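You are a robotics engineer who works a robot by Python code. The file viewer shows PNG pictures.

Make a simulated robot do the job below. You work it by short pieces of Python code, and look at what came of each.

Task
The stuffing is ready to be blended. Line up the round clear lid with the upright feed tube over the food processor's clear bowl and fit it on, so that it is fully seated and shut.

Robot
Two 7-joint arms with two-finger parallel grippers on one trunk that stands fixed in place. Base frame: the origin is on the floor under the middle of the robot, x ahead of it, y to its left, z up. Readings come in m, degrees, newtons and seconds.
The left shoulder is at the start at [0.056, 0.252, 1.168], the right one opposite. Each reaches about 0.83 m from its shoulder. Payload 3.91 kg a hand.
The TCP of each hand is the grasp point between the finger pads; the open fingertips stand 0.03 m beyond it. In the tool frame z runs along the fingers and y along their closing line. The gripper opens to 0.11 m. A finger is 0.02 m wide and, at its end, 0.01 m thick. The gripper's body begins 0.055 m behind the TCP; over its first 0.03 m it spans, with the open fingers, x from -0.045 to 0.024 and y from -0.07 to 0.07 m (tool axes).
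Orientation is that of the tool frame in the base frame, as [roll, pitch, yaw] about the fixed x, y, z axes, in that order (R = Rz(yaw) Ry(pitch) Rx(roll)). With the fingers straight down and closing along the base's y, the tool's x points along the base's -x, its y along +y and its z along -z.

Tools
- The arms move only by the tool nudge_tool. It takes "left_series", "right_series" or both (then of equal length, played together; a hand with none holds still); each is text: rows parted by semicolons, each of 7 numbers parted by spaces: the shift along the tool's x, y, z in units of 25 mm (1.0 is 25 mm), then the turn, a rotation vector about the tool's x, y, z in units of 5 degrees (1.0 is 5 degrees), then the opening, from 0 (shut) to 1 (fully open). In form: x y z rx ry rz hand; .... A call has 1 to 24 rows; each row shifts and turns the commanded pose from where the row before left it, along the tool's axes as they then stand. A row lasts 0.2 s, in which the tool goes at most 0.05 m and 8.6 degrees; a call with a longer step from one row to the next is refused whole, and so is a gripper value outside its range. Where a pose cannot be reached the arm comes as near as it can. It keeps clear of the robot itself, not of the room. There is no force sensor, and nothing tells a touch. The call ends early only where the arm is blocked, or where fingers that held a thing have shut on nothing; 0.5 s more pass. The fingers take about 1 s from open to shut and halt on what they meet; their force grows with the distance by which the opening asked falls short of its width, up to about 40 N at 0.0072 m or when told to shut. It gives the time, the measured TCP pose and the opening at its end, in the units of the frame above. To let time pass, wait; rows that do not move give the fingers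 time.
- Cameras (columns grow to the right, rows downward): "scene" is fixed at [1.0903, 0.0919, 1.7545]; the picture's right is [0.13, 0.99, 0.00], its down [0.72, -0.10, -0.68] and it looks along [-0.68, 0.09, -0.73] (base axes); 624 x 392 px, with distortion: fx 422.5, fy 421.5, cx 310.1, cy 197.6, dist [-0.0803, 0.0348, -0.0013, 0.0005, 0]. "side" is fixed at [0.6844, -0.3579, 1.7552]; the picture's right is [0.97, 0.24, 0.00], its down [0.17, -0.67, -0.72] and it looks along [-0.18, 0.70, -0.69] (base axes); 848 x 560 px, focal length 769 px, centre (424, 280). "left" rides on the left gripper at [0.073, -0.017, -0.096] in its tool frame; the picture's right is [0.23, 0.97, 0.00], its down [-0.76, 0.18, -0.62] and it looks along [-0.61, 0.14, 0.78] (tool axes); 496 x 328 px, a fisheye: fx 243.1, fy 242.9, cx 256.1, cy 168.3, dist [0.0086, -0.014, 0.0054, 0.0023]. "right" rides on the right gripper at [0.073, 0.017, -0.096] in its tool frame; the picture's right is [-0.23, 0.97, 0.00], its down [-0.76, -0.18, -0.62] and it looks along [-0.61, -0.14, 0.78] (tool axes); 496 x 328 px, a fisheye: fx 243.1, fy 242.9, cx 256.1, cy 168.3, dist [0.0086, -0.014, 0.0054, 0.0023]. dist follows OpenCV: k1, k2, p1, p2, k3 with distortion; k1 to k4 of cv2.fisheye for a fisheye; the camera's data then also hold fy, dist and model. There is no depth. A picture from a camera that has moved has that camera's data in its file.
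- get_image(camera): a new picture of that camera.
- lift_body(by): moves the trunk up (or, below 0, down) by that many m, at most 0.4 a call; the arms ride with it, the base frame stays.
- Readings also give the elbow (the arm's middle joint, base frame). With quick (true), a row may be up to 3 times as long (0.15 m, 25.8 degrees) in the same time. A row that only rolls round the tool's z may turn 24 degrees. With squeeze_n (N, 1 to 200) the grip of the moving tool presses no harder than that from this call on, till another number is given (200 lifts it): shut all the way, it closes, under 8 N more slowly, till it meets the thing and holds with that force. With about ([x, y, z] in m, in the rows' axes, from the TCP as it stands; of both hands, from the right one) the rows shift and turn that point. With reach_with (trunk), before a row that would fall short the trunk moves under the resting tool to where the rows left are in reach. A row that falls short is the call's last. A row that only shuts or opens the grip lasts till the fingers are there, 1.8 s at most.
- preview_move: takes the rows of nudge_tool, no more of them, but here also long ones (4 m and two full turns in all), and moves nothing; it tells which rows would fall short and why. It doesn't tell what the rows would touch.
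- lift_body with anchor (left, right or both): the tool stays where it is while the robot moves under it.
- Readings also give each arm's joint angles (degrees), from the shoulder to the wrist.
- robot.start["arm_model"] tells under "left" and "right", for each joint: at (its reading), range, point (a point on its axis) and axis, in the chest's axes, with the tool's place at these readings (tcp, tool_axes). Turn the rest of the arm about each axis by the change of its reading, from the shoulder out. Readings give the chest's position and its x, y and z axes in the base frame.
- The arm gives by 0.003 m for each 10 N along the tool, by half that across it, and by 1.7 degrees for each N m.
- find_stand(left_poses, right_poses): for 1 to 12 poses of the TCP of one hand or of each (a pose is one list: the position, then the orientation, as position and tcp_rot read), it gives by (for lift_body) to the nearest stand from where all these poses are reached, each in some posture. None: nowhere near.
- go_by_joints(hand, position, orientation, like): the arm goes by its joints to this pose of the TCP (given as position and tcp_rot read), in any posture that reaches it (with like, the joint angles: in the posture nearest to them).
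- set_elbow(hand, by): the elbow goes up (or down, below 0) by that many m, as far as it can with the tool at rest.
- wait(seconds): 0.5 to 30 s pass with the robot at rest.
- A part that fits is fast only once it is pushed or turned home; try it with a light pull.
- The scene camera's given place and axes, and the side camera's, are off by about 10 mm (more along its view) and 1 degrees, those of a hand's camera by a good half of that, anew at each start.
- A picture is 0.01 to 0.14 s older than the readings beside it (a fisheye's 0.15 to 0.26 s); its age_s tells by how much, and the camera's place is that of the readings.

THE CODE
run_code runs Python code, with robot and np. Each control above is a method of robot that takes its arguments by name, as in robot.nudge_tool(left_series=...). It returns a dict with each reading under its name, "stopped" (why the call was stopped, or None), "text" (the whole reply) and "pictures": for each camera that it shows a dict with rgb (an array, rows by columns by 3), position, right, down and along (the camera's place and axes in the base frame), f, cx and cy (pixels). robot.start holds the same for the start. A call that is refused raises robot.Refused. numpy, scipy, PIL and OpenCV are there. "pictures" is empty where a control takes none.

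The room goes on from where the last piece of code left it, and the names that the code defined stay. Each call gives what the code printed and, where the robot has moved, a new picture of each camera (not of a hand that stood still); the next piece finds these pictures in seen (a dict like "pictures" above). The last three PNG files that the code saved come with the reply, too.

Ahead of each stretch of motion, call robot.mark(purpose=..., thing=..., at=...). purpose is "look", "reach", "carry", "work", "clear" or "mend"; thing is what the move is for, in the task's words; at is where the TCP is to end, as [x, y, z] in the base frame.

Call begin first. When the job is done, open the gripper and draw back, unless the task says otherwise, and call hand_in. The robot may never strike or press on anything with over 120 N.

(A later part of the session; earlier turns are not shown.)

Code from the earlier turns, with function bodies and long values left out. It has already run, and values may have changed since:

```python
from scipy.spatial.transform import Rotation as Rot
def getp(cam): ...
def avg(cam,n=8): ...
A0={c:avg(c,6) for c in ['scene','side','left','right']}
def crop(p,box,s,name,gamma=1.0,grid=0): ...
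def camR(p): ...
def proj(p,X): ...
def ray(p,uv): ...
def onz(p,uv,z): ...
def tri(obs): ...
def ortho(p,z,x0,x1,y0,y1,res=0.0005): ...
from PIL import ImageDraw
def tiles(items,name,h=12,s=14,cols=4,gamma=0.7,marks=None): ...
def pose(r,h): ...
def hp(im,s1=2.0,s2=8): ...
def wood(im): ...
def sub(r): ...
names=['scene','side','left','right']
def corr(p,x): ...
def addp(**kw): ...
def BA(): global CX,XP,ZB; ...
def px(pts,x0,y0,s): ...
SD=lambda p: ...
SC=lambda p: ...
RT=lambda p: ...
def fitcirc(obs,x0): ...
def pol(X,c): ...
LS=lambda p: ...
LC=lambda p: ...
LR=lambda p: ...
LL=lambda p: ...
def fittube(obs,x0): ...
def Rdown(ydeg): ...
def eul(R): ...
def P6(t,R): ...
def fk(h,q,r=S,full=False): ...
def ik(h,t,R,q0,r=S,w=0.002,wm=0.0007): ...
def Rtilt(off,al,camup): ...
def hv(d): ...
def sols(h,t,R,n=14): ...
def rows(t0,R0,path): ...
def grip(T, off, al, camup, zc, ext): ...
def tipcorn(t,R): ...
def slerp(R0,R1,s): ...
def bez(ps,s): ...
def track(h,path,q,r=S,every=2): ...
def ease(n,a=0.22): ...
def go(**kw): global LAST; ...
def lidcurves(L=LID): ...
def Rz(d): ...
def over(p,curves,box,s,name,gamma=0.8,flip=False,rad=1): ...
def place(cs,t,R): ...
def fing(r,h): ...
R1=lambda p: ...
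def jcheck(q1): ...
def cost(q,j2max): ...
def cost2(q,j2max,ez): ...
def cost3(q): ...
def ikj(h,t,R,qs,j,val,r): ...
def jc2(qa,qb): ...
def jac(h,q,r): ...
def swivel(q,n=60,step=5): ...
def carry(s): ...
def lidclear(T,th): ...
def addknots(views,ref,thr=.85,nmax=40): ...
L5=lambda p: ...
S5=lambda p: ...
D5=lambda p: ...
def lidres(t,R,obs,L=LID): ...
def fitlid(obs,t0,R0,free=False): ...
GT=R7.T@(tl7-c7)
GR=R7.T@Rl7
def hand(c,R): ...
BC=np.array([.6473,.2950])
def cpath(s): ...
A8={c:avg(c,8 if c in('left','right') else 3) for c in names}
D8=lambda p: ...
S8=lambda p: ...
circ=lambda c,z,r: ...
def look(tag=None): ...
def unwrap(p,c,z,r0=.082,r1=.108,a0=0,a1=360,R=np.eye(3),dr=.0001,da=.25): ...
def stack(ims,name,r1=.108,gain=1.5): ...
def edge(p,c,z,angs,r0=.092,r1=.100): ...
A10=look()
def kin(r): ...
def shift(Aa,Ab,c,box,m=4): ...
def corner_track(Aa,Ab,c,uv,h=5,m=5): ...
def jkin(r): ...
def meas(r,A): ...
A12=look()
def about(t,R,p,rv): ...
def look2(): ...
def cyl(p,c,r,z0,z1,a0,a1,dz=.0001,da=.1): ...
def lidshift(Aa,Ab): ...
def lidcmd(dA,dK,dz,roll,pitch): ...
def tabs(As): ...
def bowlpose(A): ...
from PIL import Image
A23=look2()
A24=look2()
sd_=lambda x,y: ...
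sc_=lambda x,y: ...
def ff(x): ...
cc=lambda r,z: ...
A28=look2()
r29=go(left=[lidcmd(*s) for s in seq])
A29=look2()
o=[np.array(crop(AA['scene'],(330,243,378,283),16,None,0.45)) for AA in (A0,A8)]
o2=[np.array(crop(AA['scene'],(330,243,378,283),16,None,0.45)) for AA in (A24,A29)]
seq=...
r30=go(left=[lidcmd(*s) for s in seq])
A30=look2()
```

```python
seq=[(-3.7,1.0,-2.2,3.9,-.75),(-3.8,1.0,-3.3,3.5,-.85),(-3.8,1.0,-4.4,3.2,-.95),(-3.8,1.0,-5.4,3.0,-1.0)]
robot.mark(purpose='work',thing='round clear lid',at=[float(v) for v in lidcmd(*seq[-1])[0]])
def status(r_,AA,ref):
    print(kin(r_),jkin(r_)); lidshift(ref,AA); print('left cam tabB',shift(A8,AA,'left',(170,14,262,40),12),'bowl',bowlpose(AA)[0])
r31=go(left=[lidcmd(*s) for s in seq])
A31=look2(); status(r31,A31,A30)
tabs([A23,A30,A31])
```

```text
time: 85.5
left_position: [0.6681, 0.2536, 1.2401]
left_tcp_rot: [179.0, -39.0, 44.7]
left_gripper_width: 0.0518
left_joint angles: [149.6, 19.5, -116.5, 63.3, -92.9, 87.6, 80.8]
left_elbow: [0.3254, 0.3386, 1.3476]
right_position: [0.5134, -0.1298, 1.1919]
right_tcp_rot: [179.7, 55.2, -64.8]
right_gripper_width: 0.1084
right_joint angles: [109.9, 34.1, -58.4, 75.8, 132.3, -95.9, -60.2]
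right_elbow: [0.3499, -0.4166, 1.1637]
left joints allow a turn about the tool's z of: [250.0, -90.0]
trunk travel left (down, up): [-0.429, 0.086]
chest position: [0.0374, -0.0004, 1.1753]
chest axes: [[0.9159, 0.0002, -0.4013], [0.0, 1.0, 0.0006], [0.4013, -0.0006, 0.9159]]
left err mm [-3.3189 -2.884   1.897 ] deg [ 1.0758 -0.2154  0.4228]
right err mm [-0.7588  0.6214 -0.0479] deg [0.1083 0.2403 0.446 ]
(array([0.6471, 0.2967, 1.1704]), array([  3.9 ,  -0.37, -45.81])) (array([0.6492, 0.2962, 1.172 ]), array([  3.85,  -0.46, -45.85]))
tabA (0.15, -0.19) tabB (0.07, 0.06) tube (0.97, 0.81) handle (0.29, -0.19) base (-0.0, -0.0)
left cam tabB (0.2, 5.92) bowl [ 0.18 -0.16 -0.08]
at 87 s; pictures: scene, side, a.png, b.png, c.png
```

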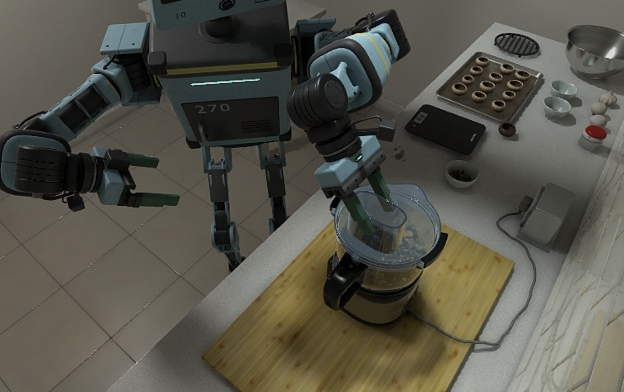

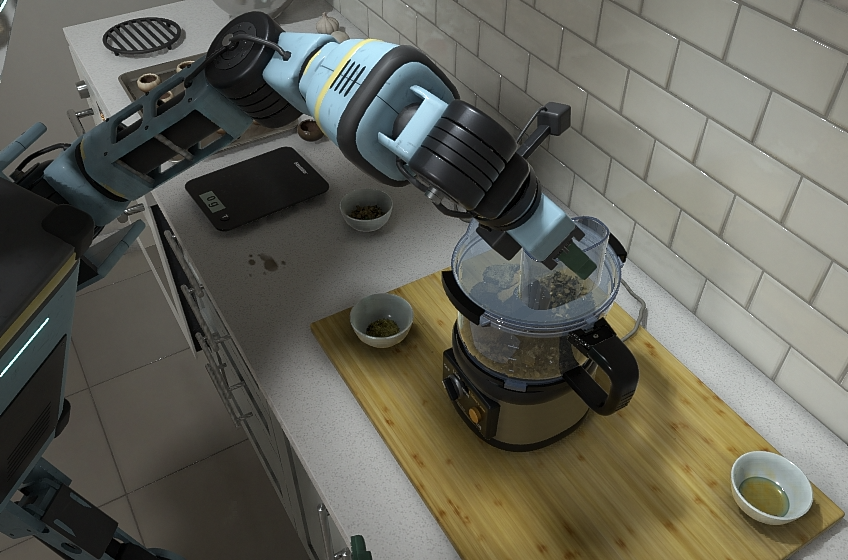

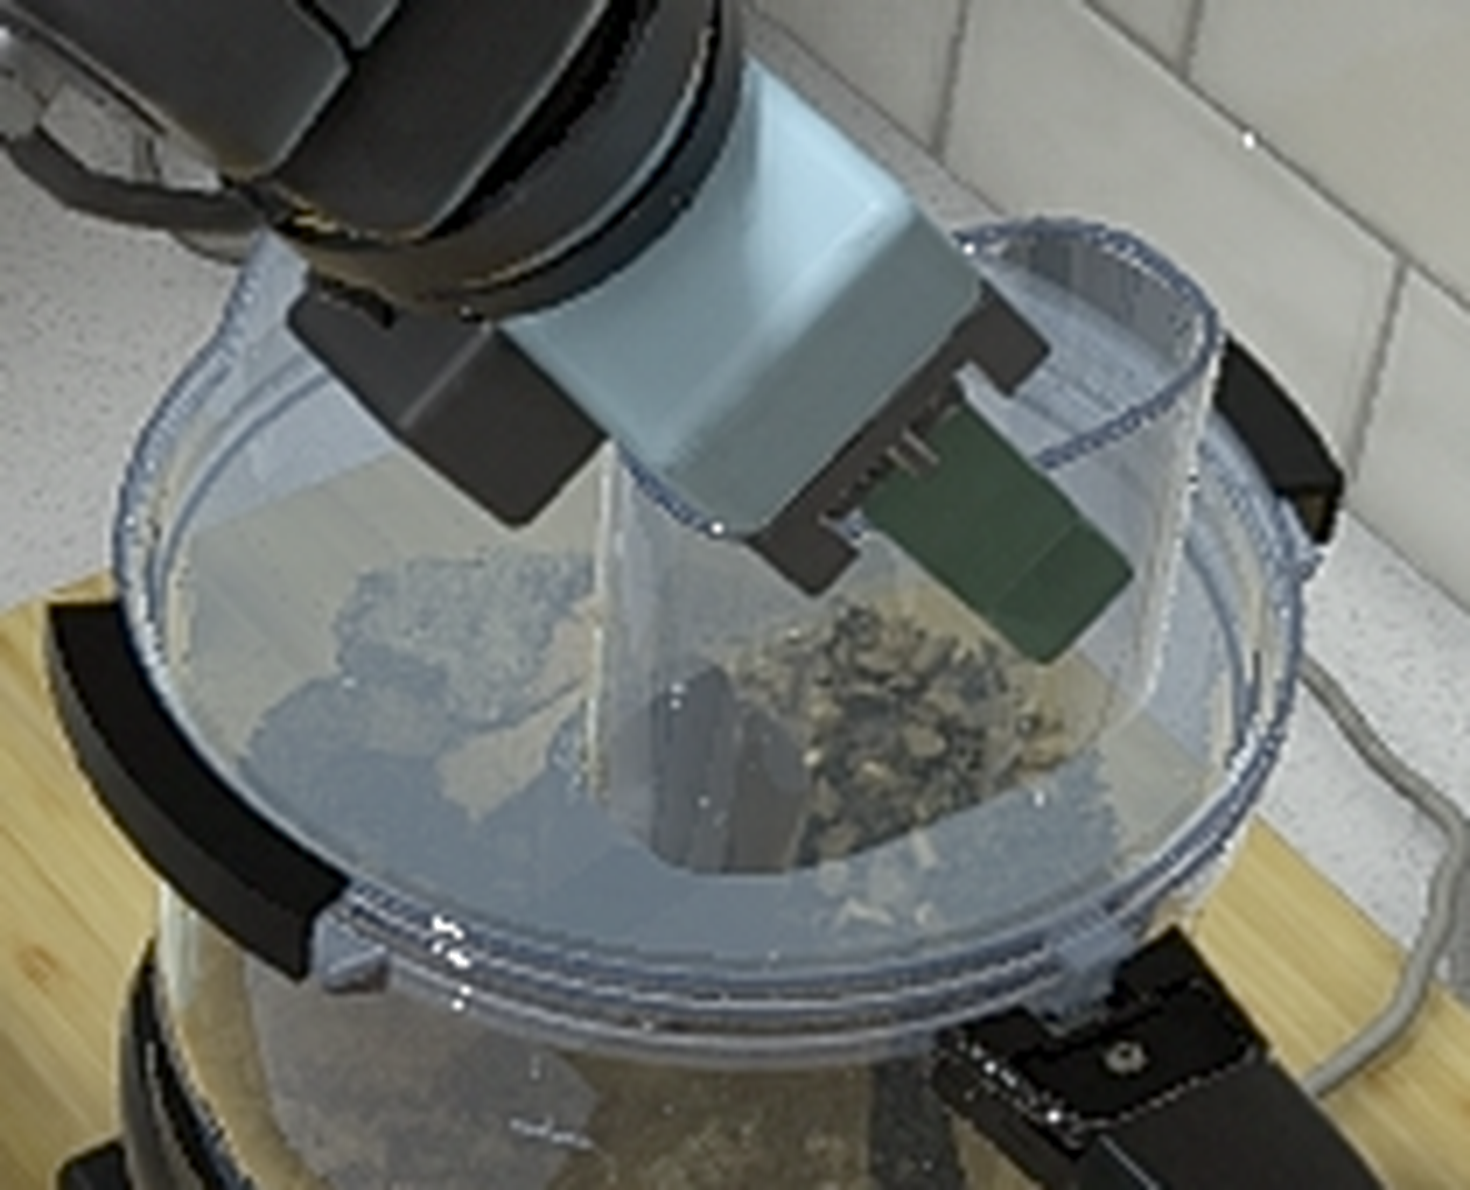

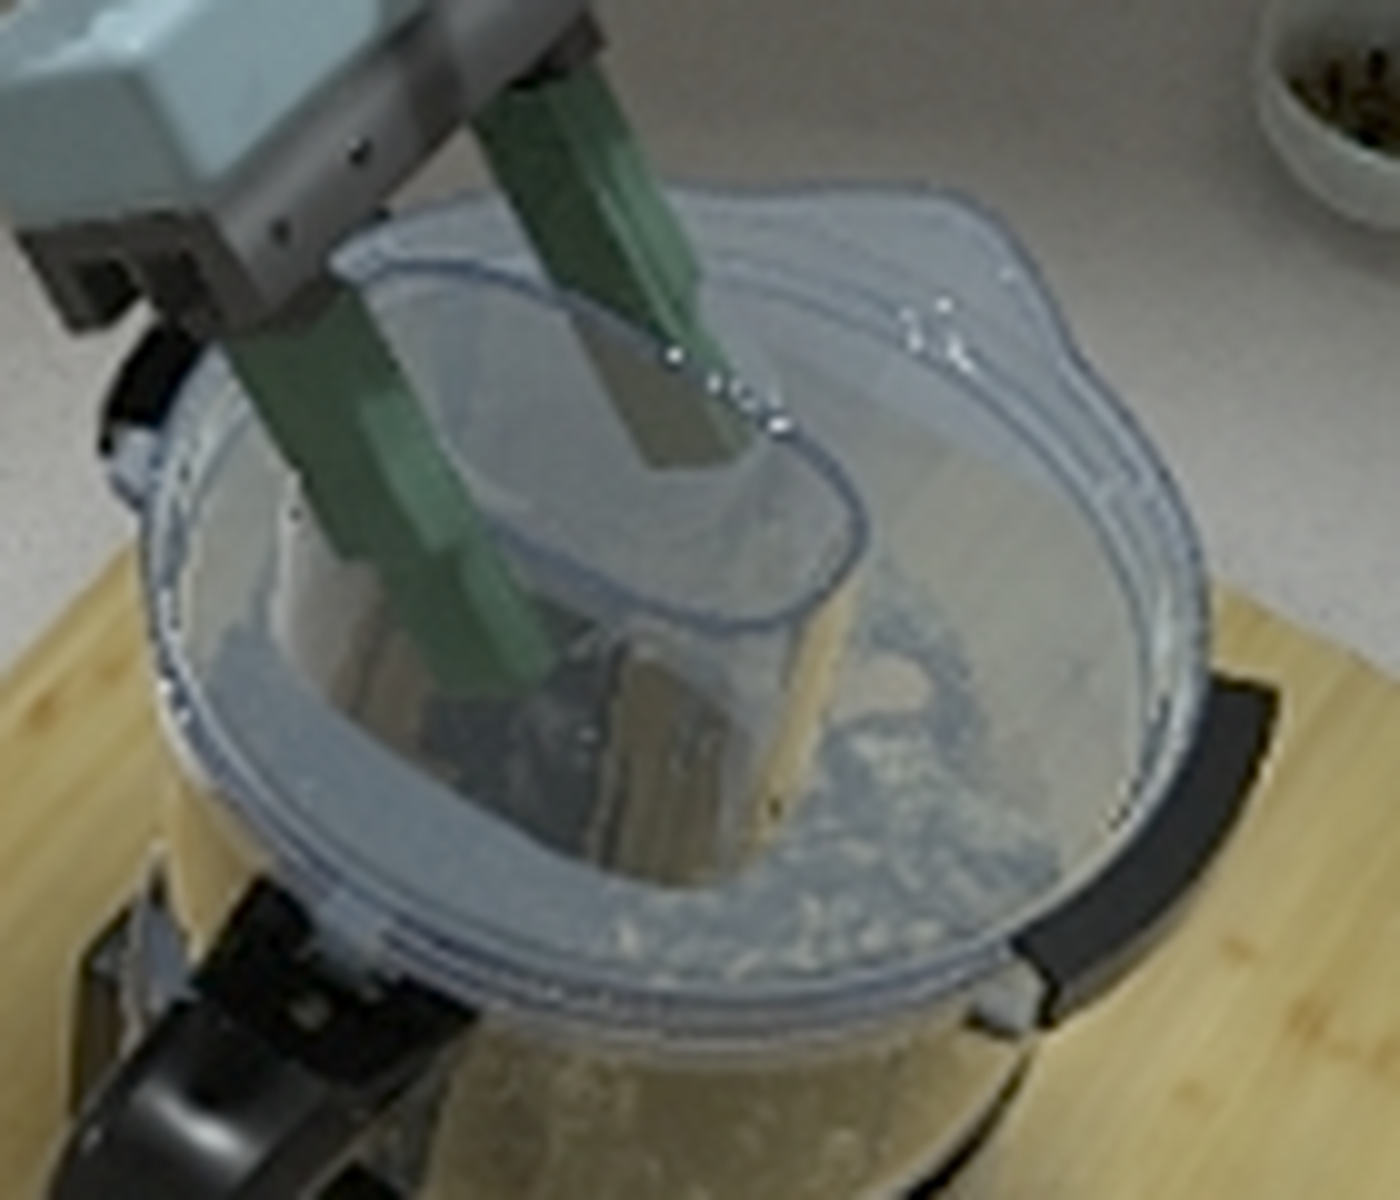

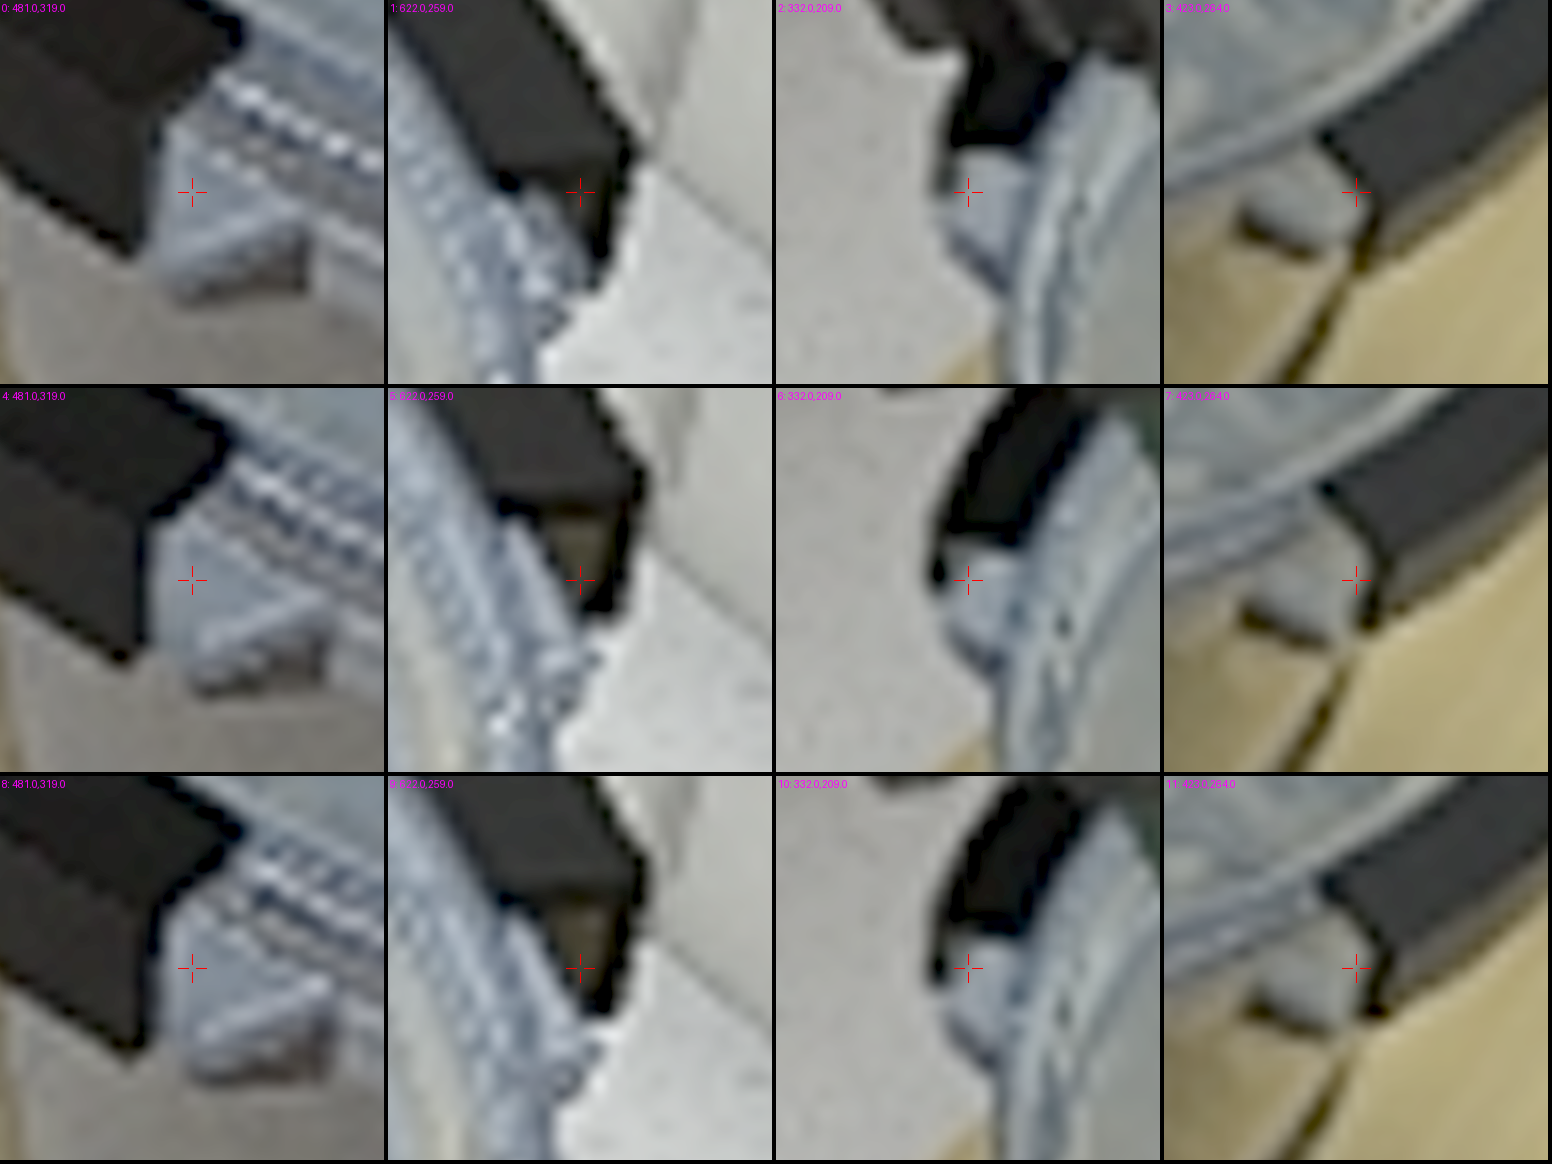

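```python
seq=[(-3.3,0,-5.2,3.0,-.9),(-3.0,-1,-5.2,3.0,-.8),(-3.0,-2,-5.2,3.0,-.6),(-3.3,-3,-5.4,3.0,-.4),(-3.6,-3.3,-5.8,3.0,-.4)]
r32=go(left=[lidcmd(*s) for s in seq])
A32=look2(); status(r32,A32,A31)
tabs([A23,A31,A32])
```

```text
time: 90.8
left_position: [0.6677, 0.2543, 1.2415]
left_tcp_rot: [178.6, -38.8, 44.4]
left_gripper_width: 0.0518
left_joint angles: [149.9, 20.3, -116.3, 64.4, -93.0, 87.3, 80.9]
left_elbow: [0.3246, 0.3392, 1.3455]
right_position: [0.5132, -0.1317, 1.1923]
right_tcp_rot: [179.7, 55.2, -64.8]
right_gripper_width: 0.1084
right_joint angles: [109.9, 34.1, -58.4, 75.8, 132.3, -95.9, -60.2]
right_elbow: [0.3499, -0.4166, 1.1637]
left joints allow a turn about the tool's z of: [250.0, -90.0]
trunk travel left (down, up): [-0.429, 0.086]
chest position: [0.0378, -0.0009, 1.1752]
chest axes: [[0.9158, 0.0004, -0.4017], [0.0, 1.0, 0.0011], [0.4017, -0.001, 0.9158]]
left err mm [-1.2135 -4.5251  4.1568] deg [ 0.2791 -0.7096 -0.1464]
right err mm [-0.9588 -1.2786  0.3521] deg [0.1083 0.2403 0.446 ]
(array([0.6472, 0.2971, 1.1715]), array([  3.71,  -0.69, -46.36])) (array([0.648 , 0.2976, 1.1725]), array([  3.81,  -0.8 , -46.31]))
tabA (-0.67, -1.45) tabB (0.13, 0.1) tube (-1.18, -0.89) handle (-1.07, 0.02) base (0.0, -0.02)
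left cam tabB (0.26, 5.85) bowl [-0.36  0.2  -0.44]
at 92 s; pictures: scene, side, a.png, b.png, c.png
```

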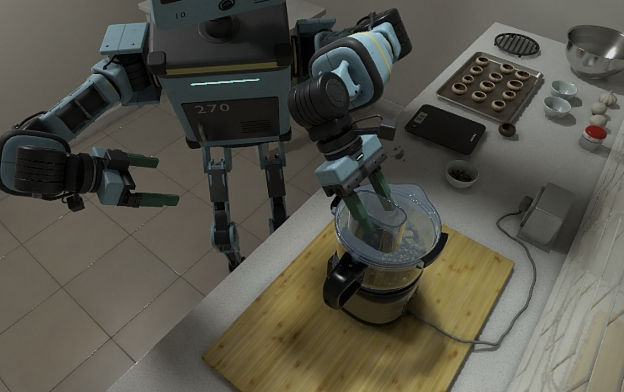

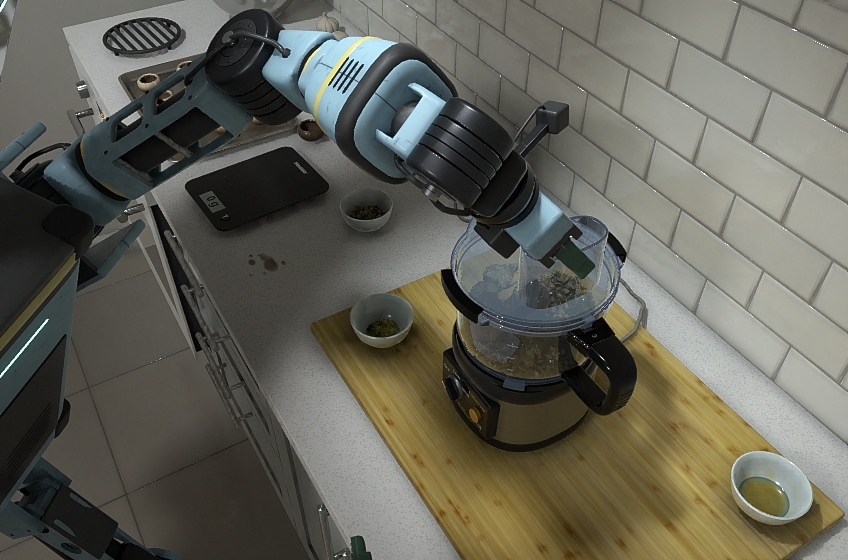

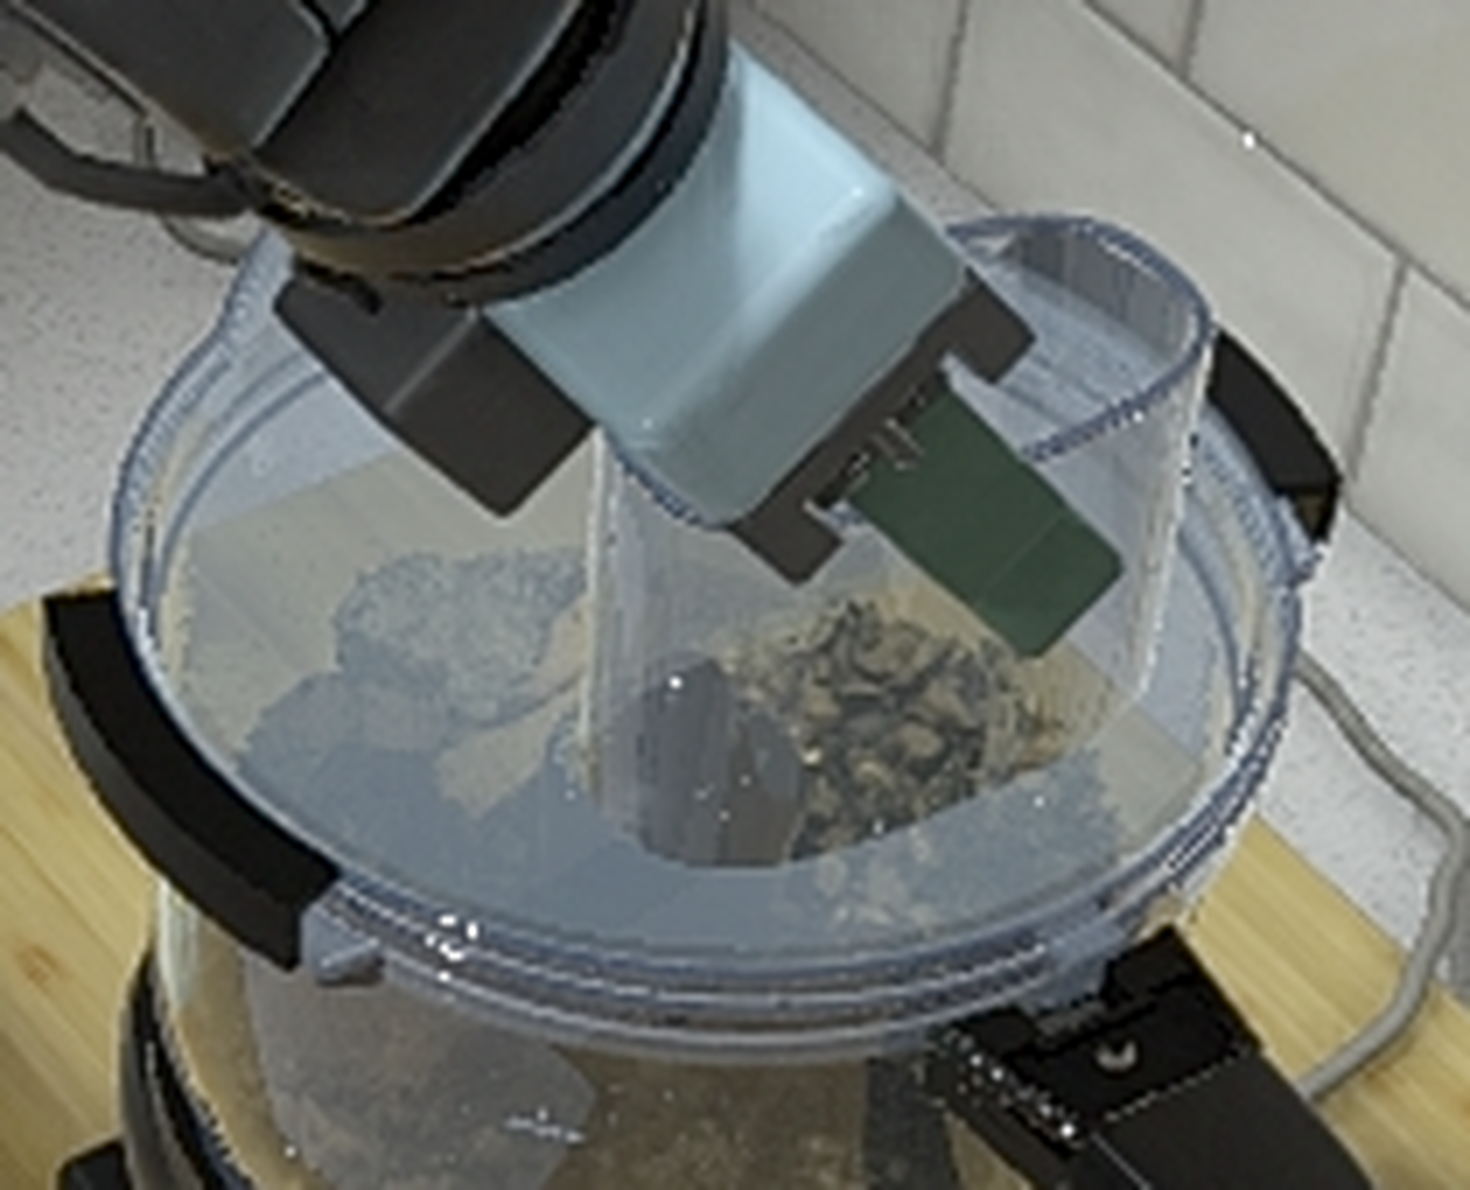

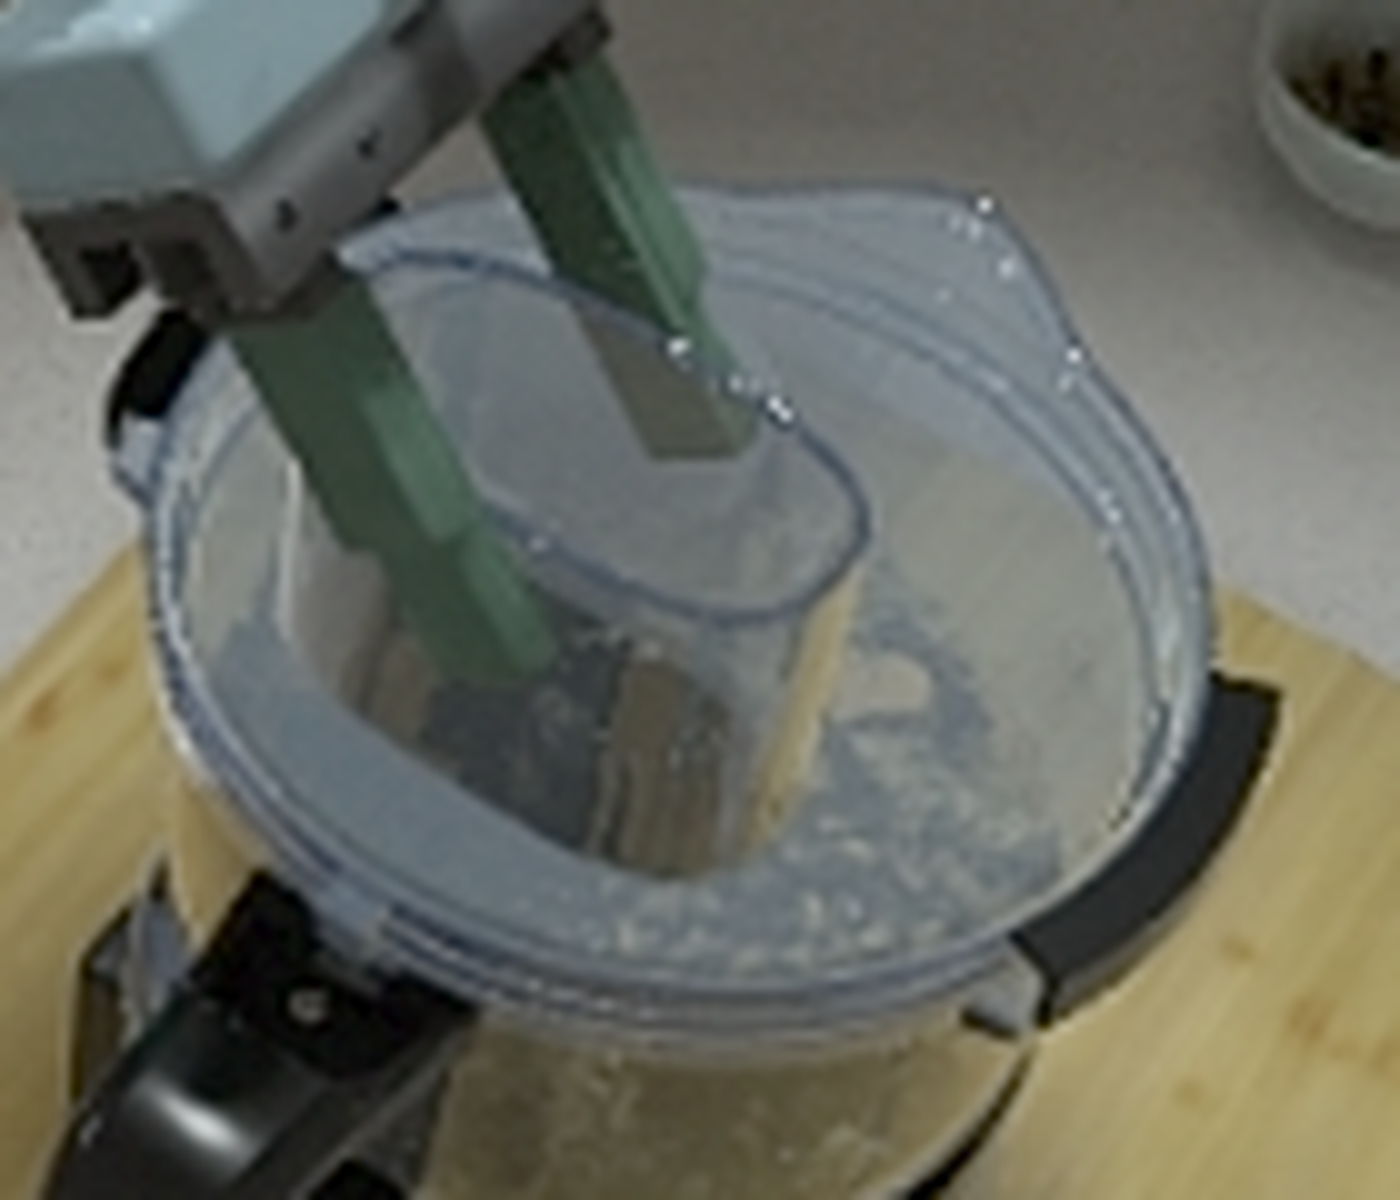

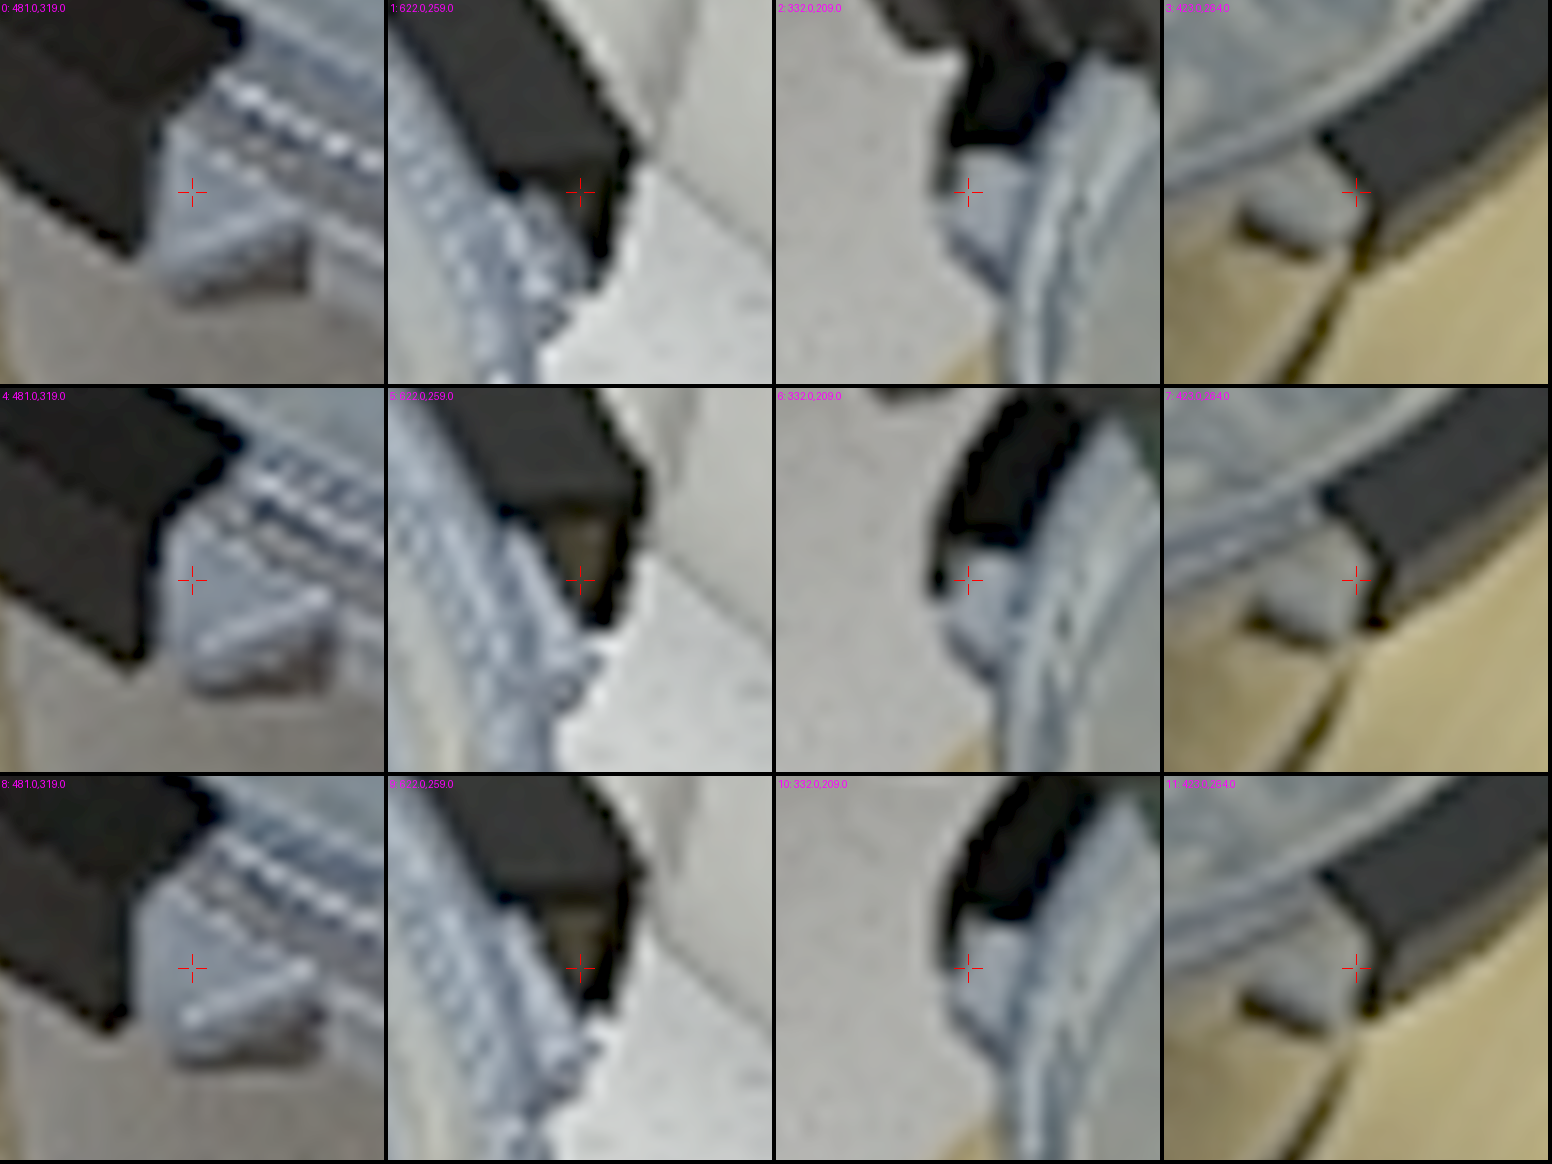

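```python
o=[np.array(crop(AA['left'],(150,8,285,68),11,None,0.7)) for AA in (A8,A23,A28,A32)]
Image.fromarray(np.vstack(o[:2])).save('a.png'); Image.fromarray(np.vstack(o[2:])).save('b.png')
o=[np.array(crop(AA['left'],(58,55,140,205),9,None,0.8)) for AA in (A28,A32)]
Image.fromarray(np.hstack(o)).save('c.png')
```

```text
at 92 s; pictures: a.png, b.png, c.png
```

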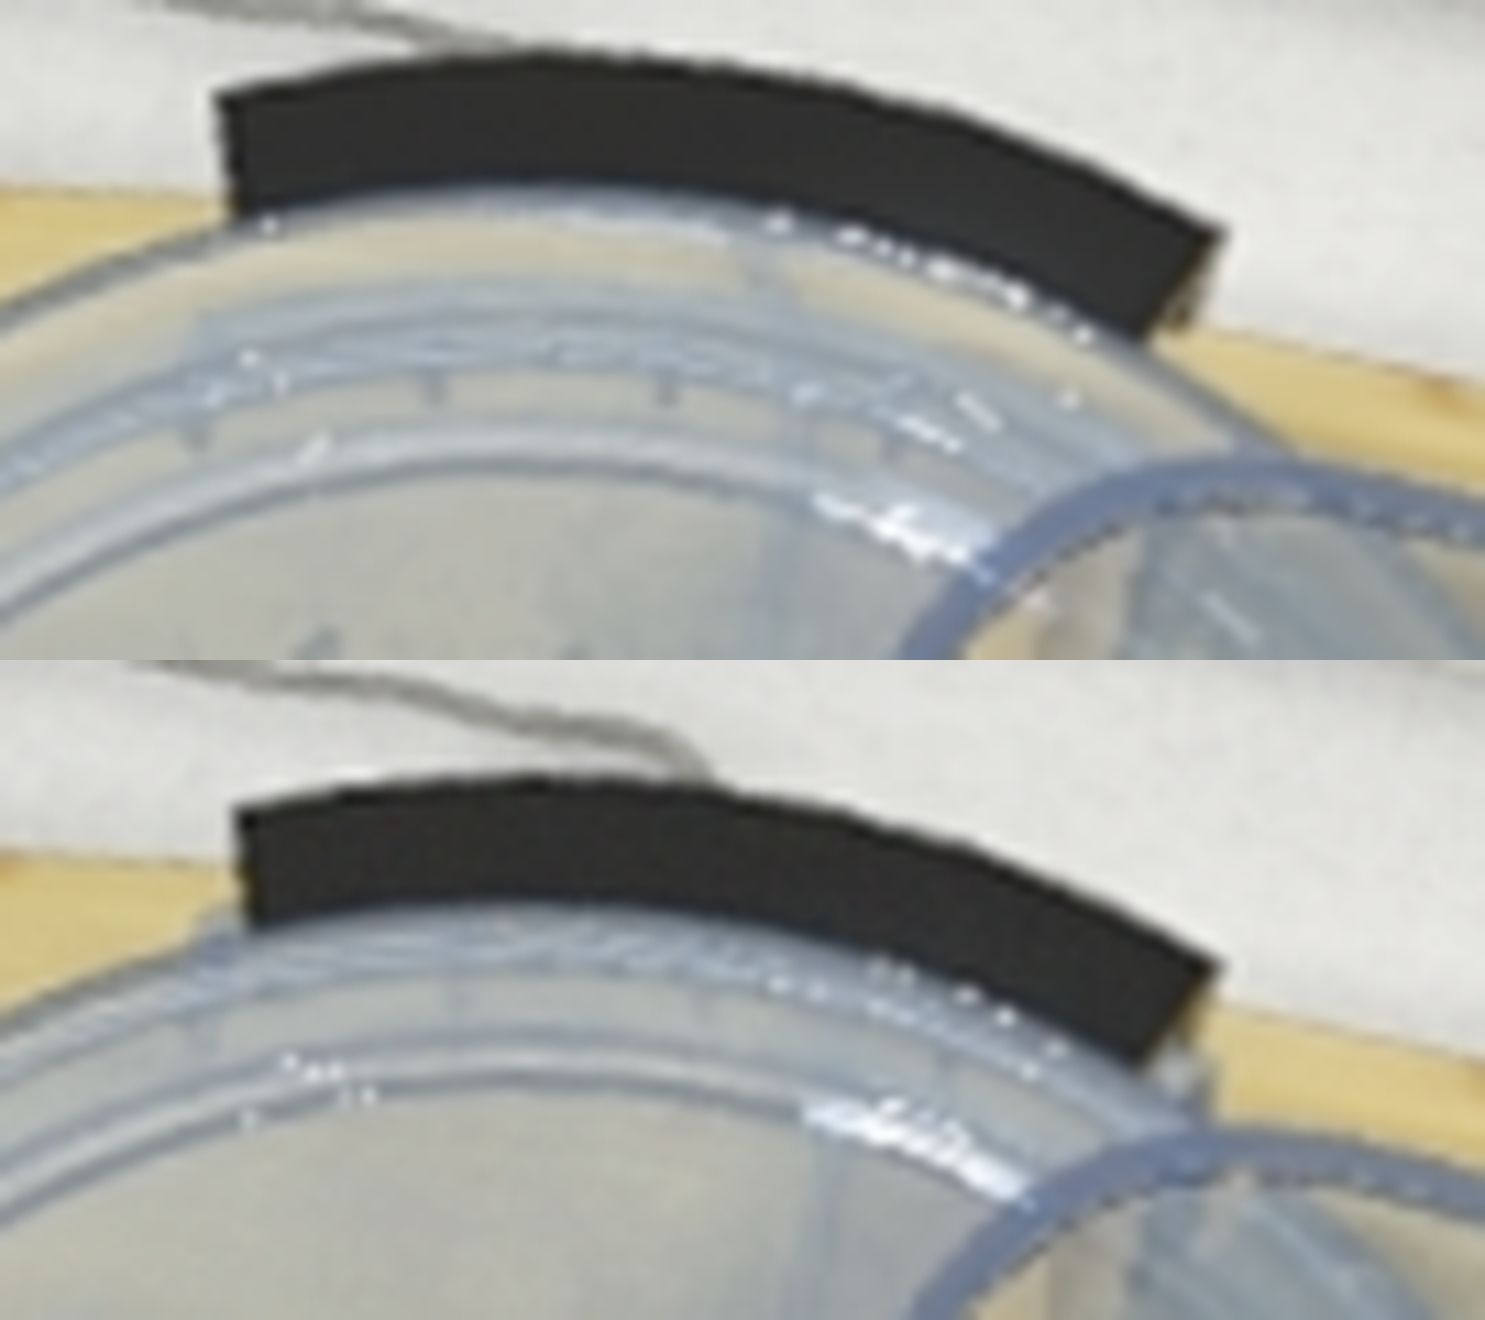

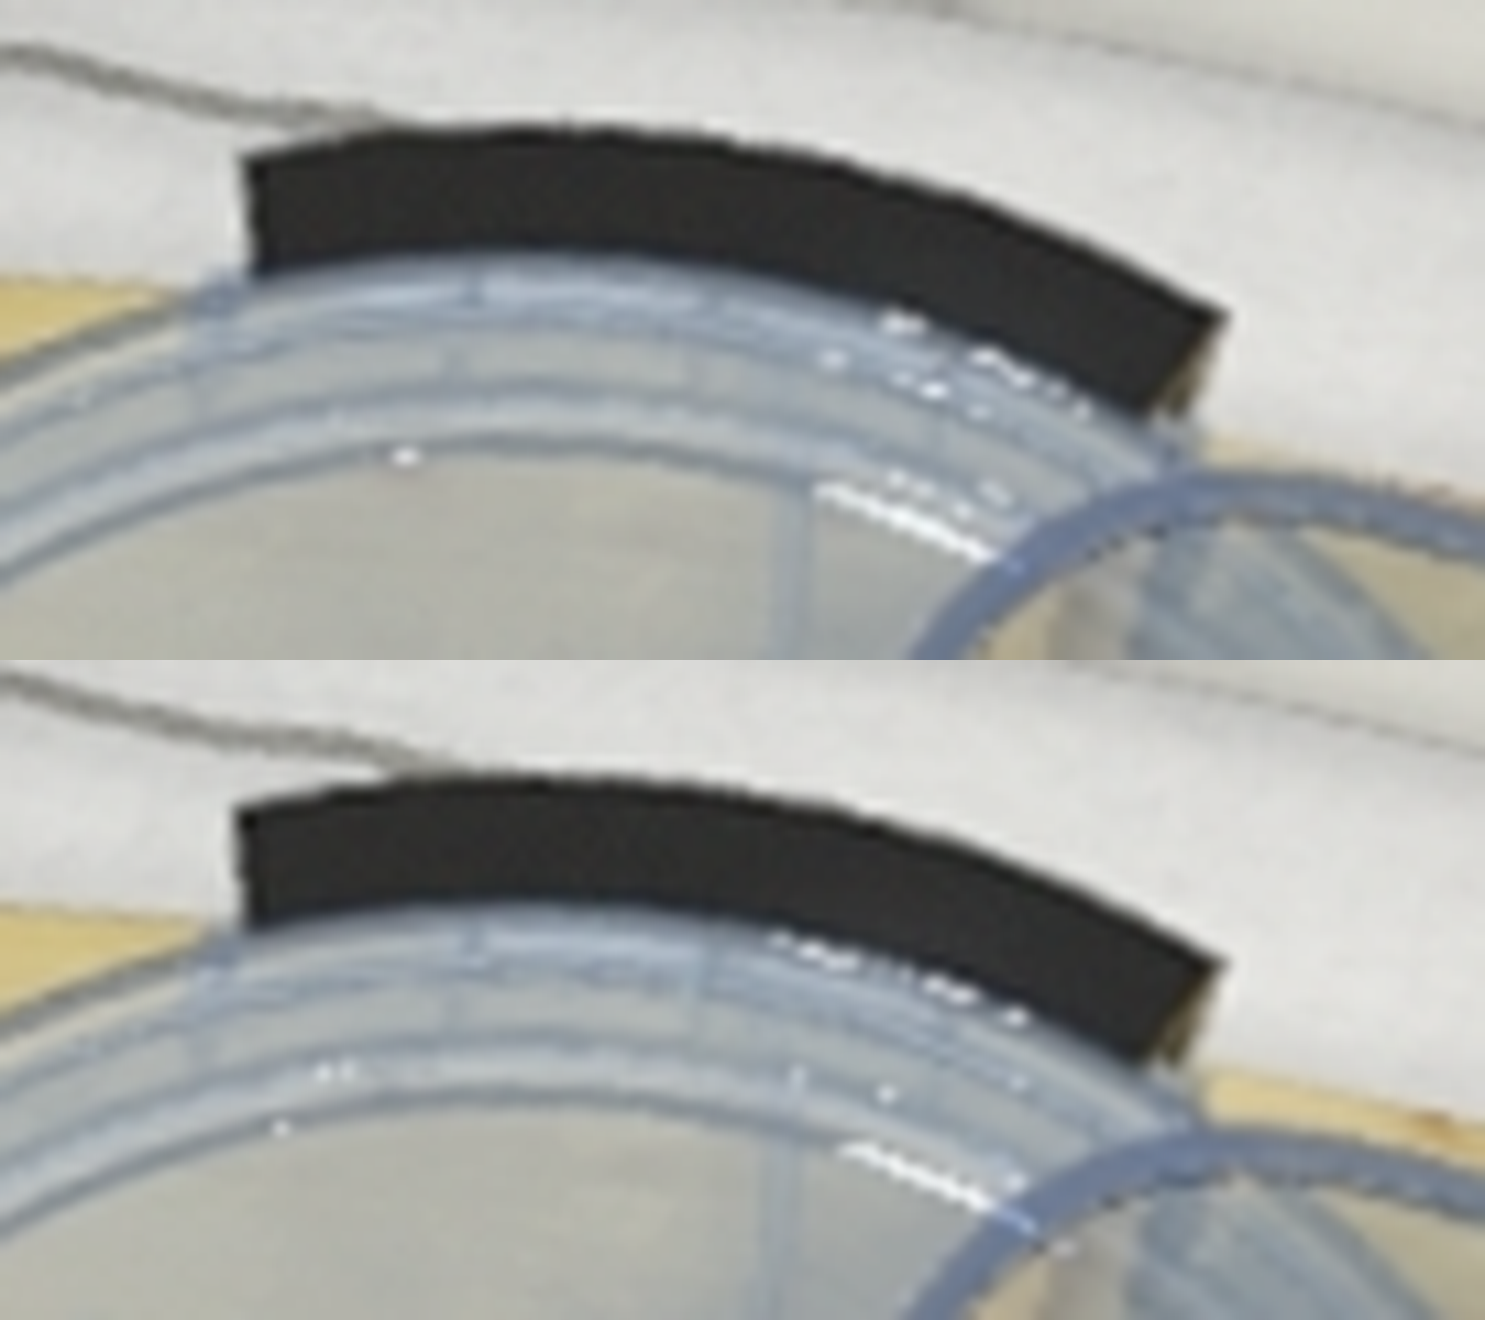

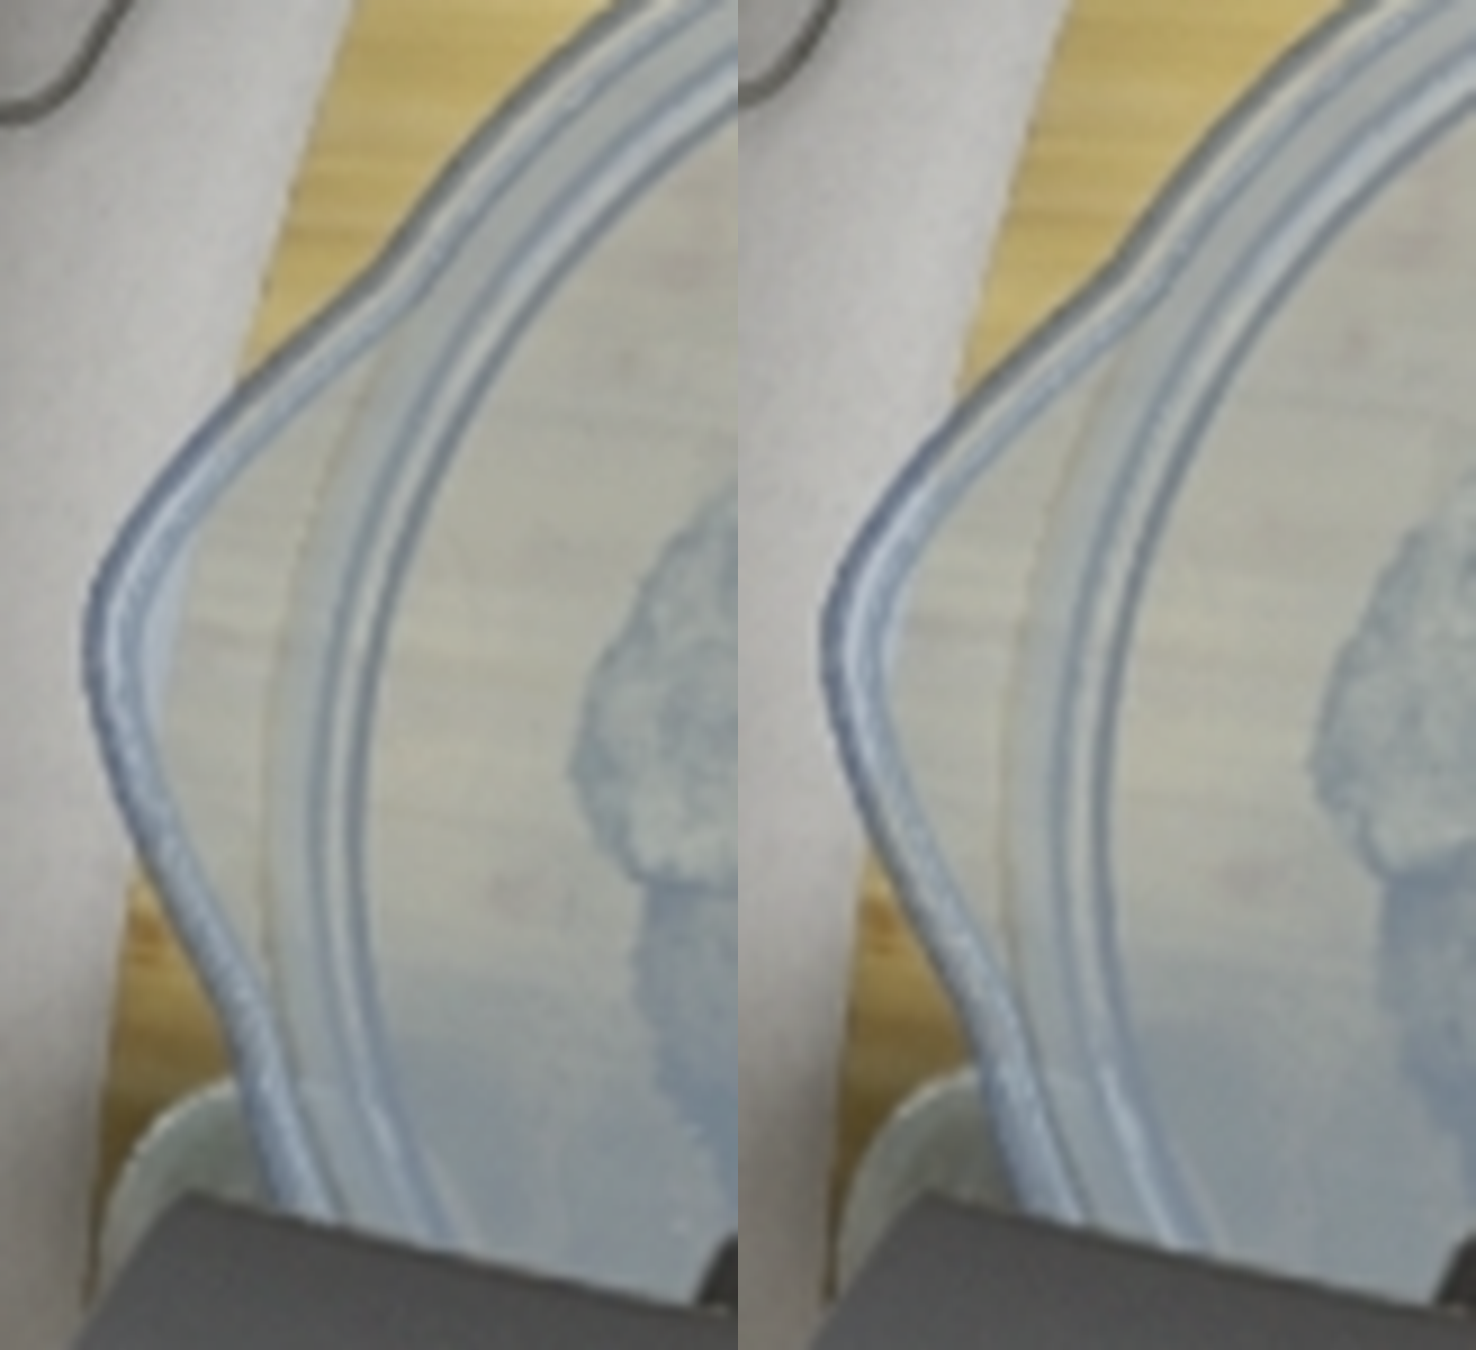

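```python
def camlid(k):
    AA=globals()['A%d'%k]; r_=globals()['r%d'%k]; p=corr(AA['left'],CX['left'])
    # camera in the lid's frame (start: nominal grasp with 2.8 deg slip), refined on tab B's corners and the skirt line
    t,R=pose(r_,'left'); Rk=R@GR.T; c=t-Rk@GT
    sl=shift(A8,AA,'left',(170,14,262,40),12); s2=shift(A32,AA,'left',(165,14,185,32),12); s3=shift(A32,AA,'left',(245,25,266,42),12)
    gp_=c+Rk@np.array([.045,.002,.055]); Q=Rk@Rot.from_euler('xy',[-.4-sl[1]*.465,.6],degrees=True).as_matrix()@Rk.T
    c=gp_+Q@(c-gp_); Rk=Q@Rk
    q=dict(p); q['position']=Rk.T@(np.array(p['position'])-c)
    for a in('right','down','along'): q[a]=Rk.T@np.array(p[a])
    return q
q=camlid(32); print(q['position'])
U=unwrap(q,(0,0),-.0143,.080,.118,55,215,dr=.0001,da=.1)
im=Image.fromarray((255*(np.clip(U,0,255)/255)**.8).astype(np.uint8)); d=ImageDraw.Draw(im)
for a in range(60,215,10): d.text(((a-55)*10,2),str(a),fill=(255,0,0)); d.line([(a-55)*10,12,(a-55)*10,22],fill=(255,0,0))
for r_ in range(85,118,5): d.text((2,(118-r_)*10-5),str(r_),fill=(255,0,0))
U2=unwrap(q,(0,0),0,.080,.118,55,215,dr=.0001,da=.1)
q8=camlid(23); U3=unwrap(q8,(0,0),-.0143,.080,.118,55,215,dr=.0001,da=.1)
Image.fromarray(np.vstack([np.array(im)]+[(255*(np.clip(u,0,255)/255)**.8).astype(np.uint8) for u in (U2,U3)])).save('a.png')
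```

```text
[ 0.03   -0.0168  0.1861]
at 92 s; pictures: a.png
```

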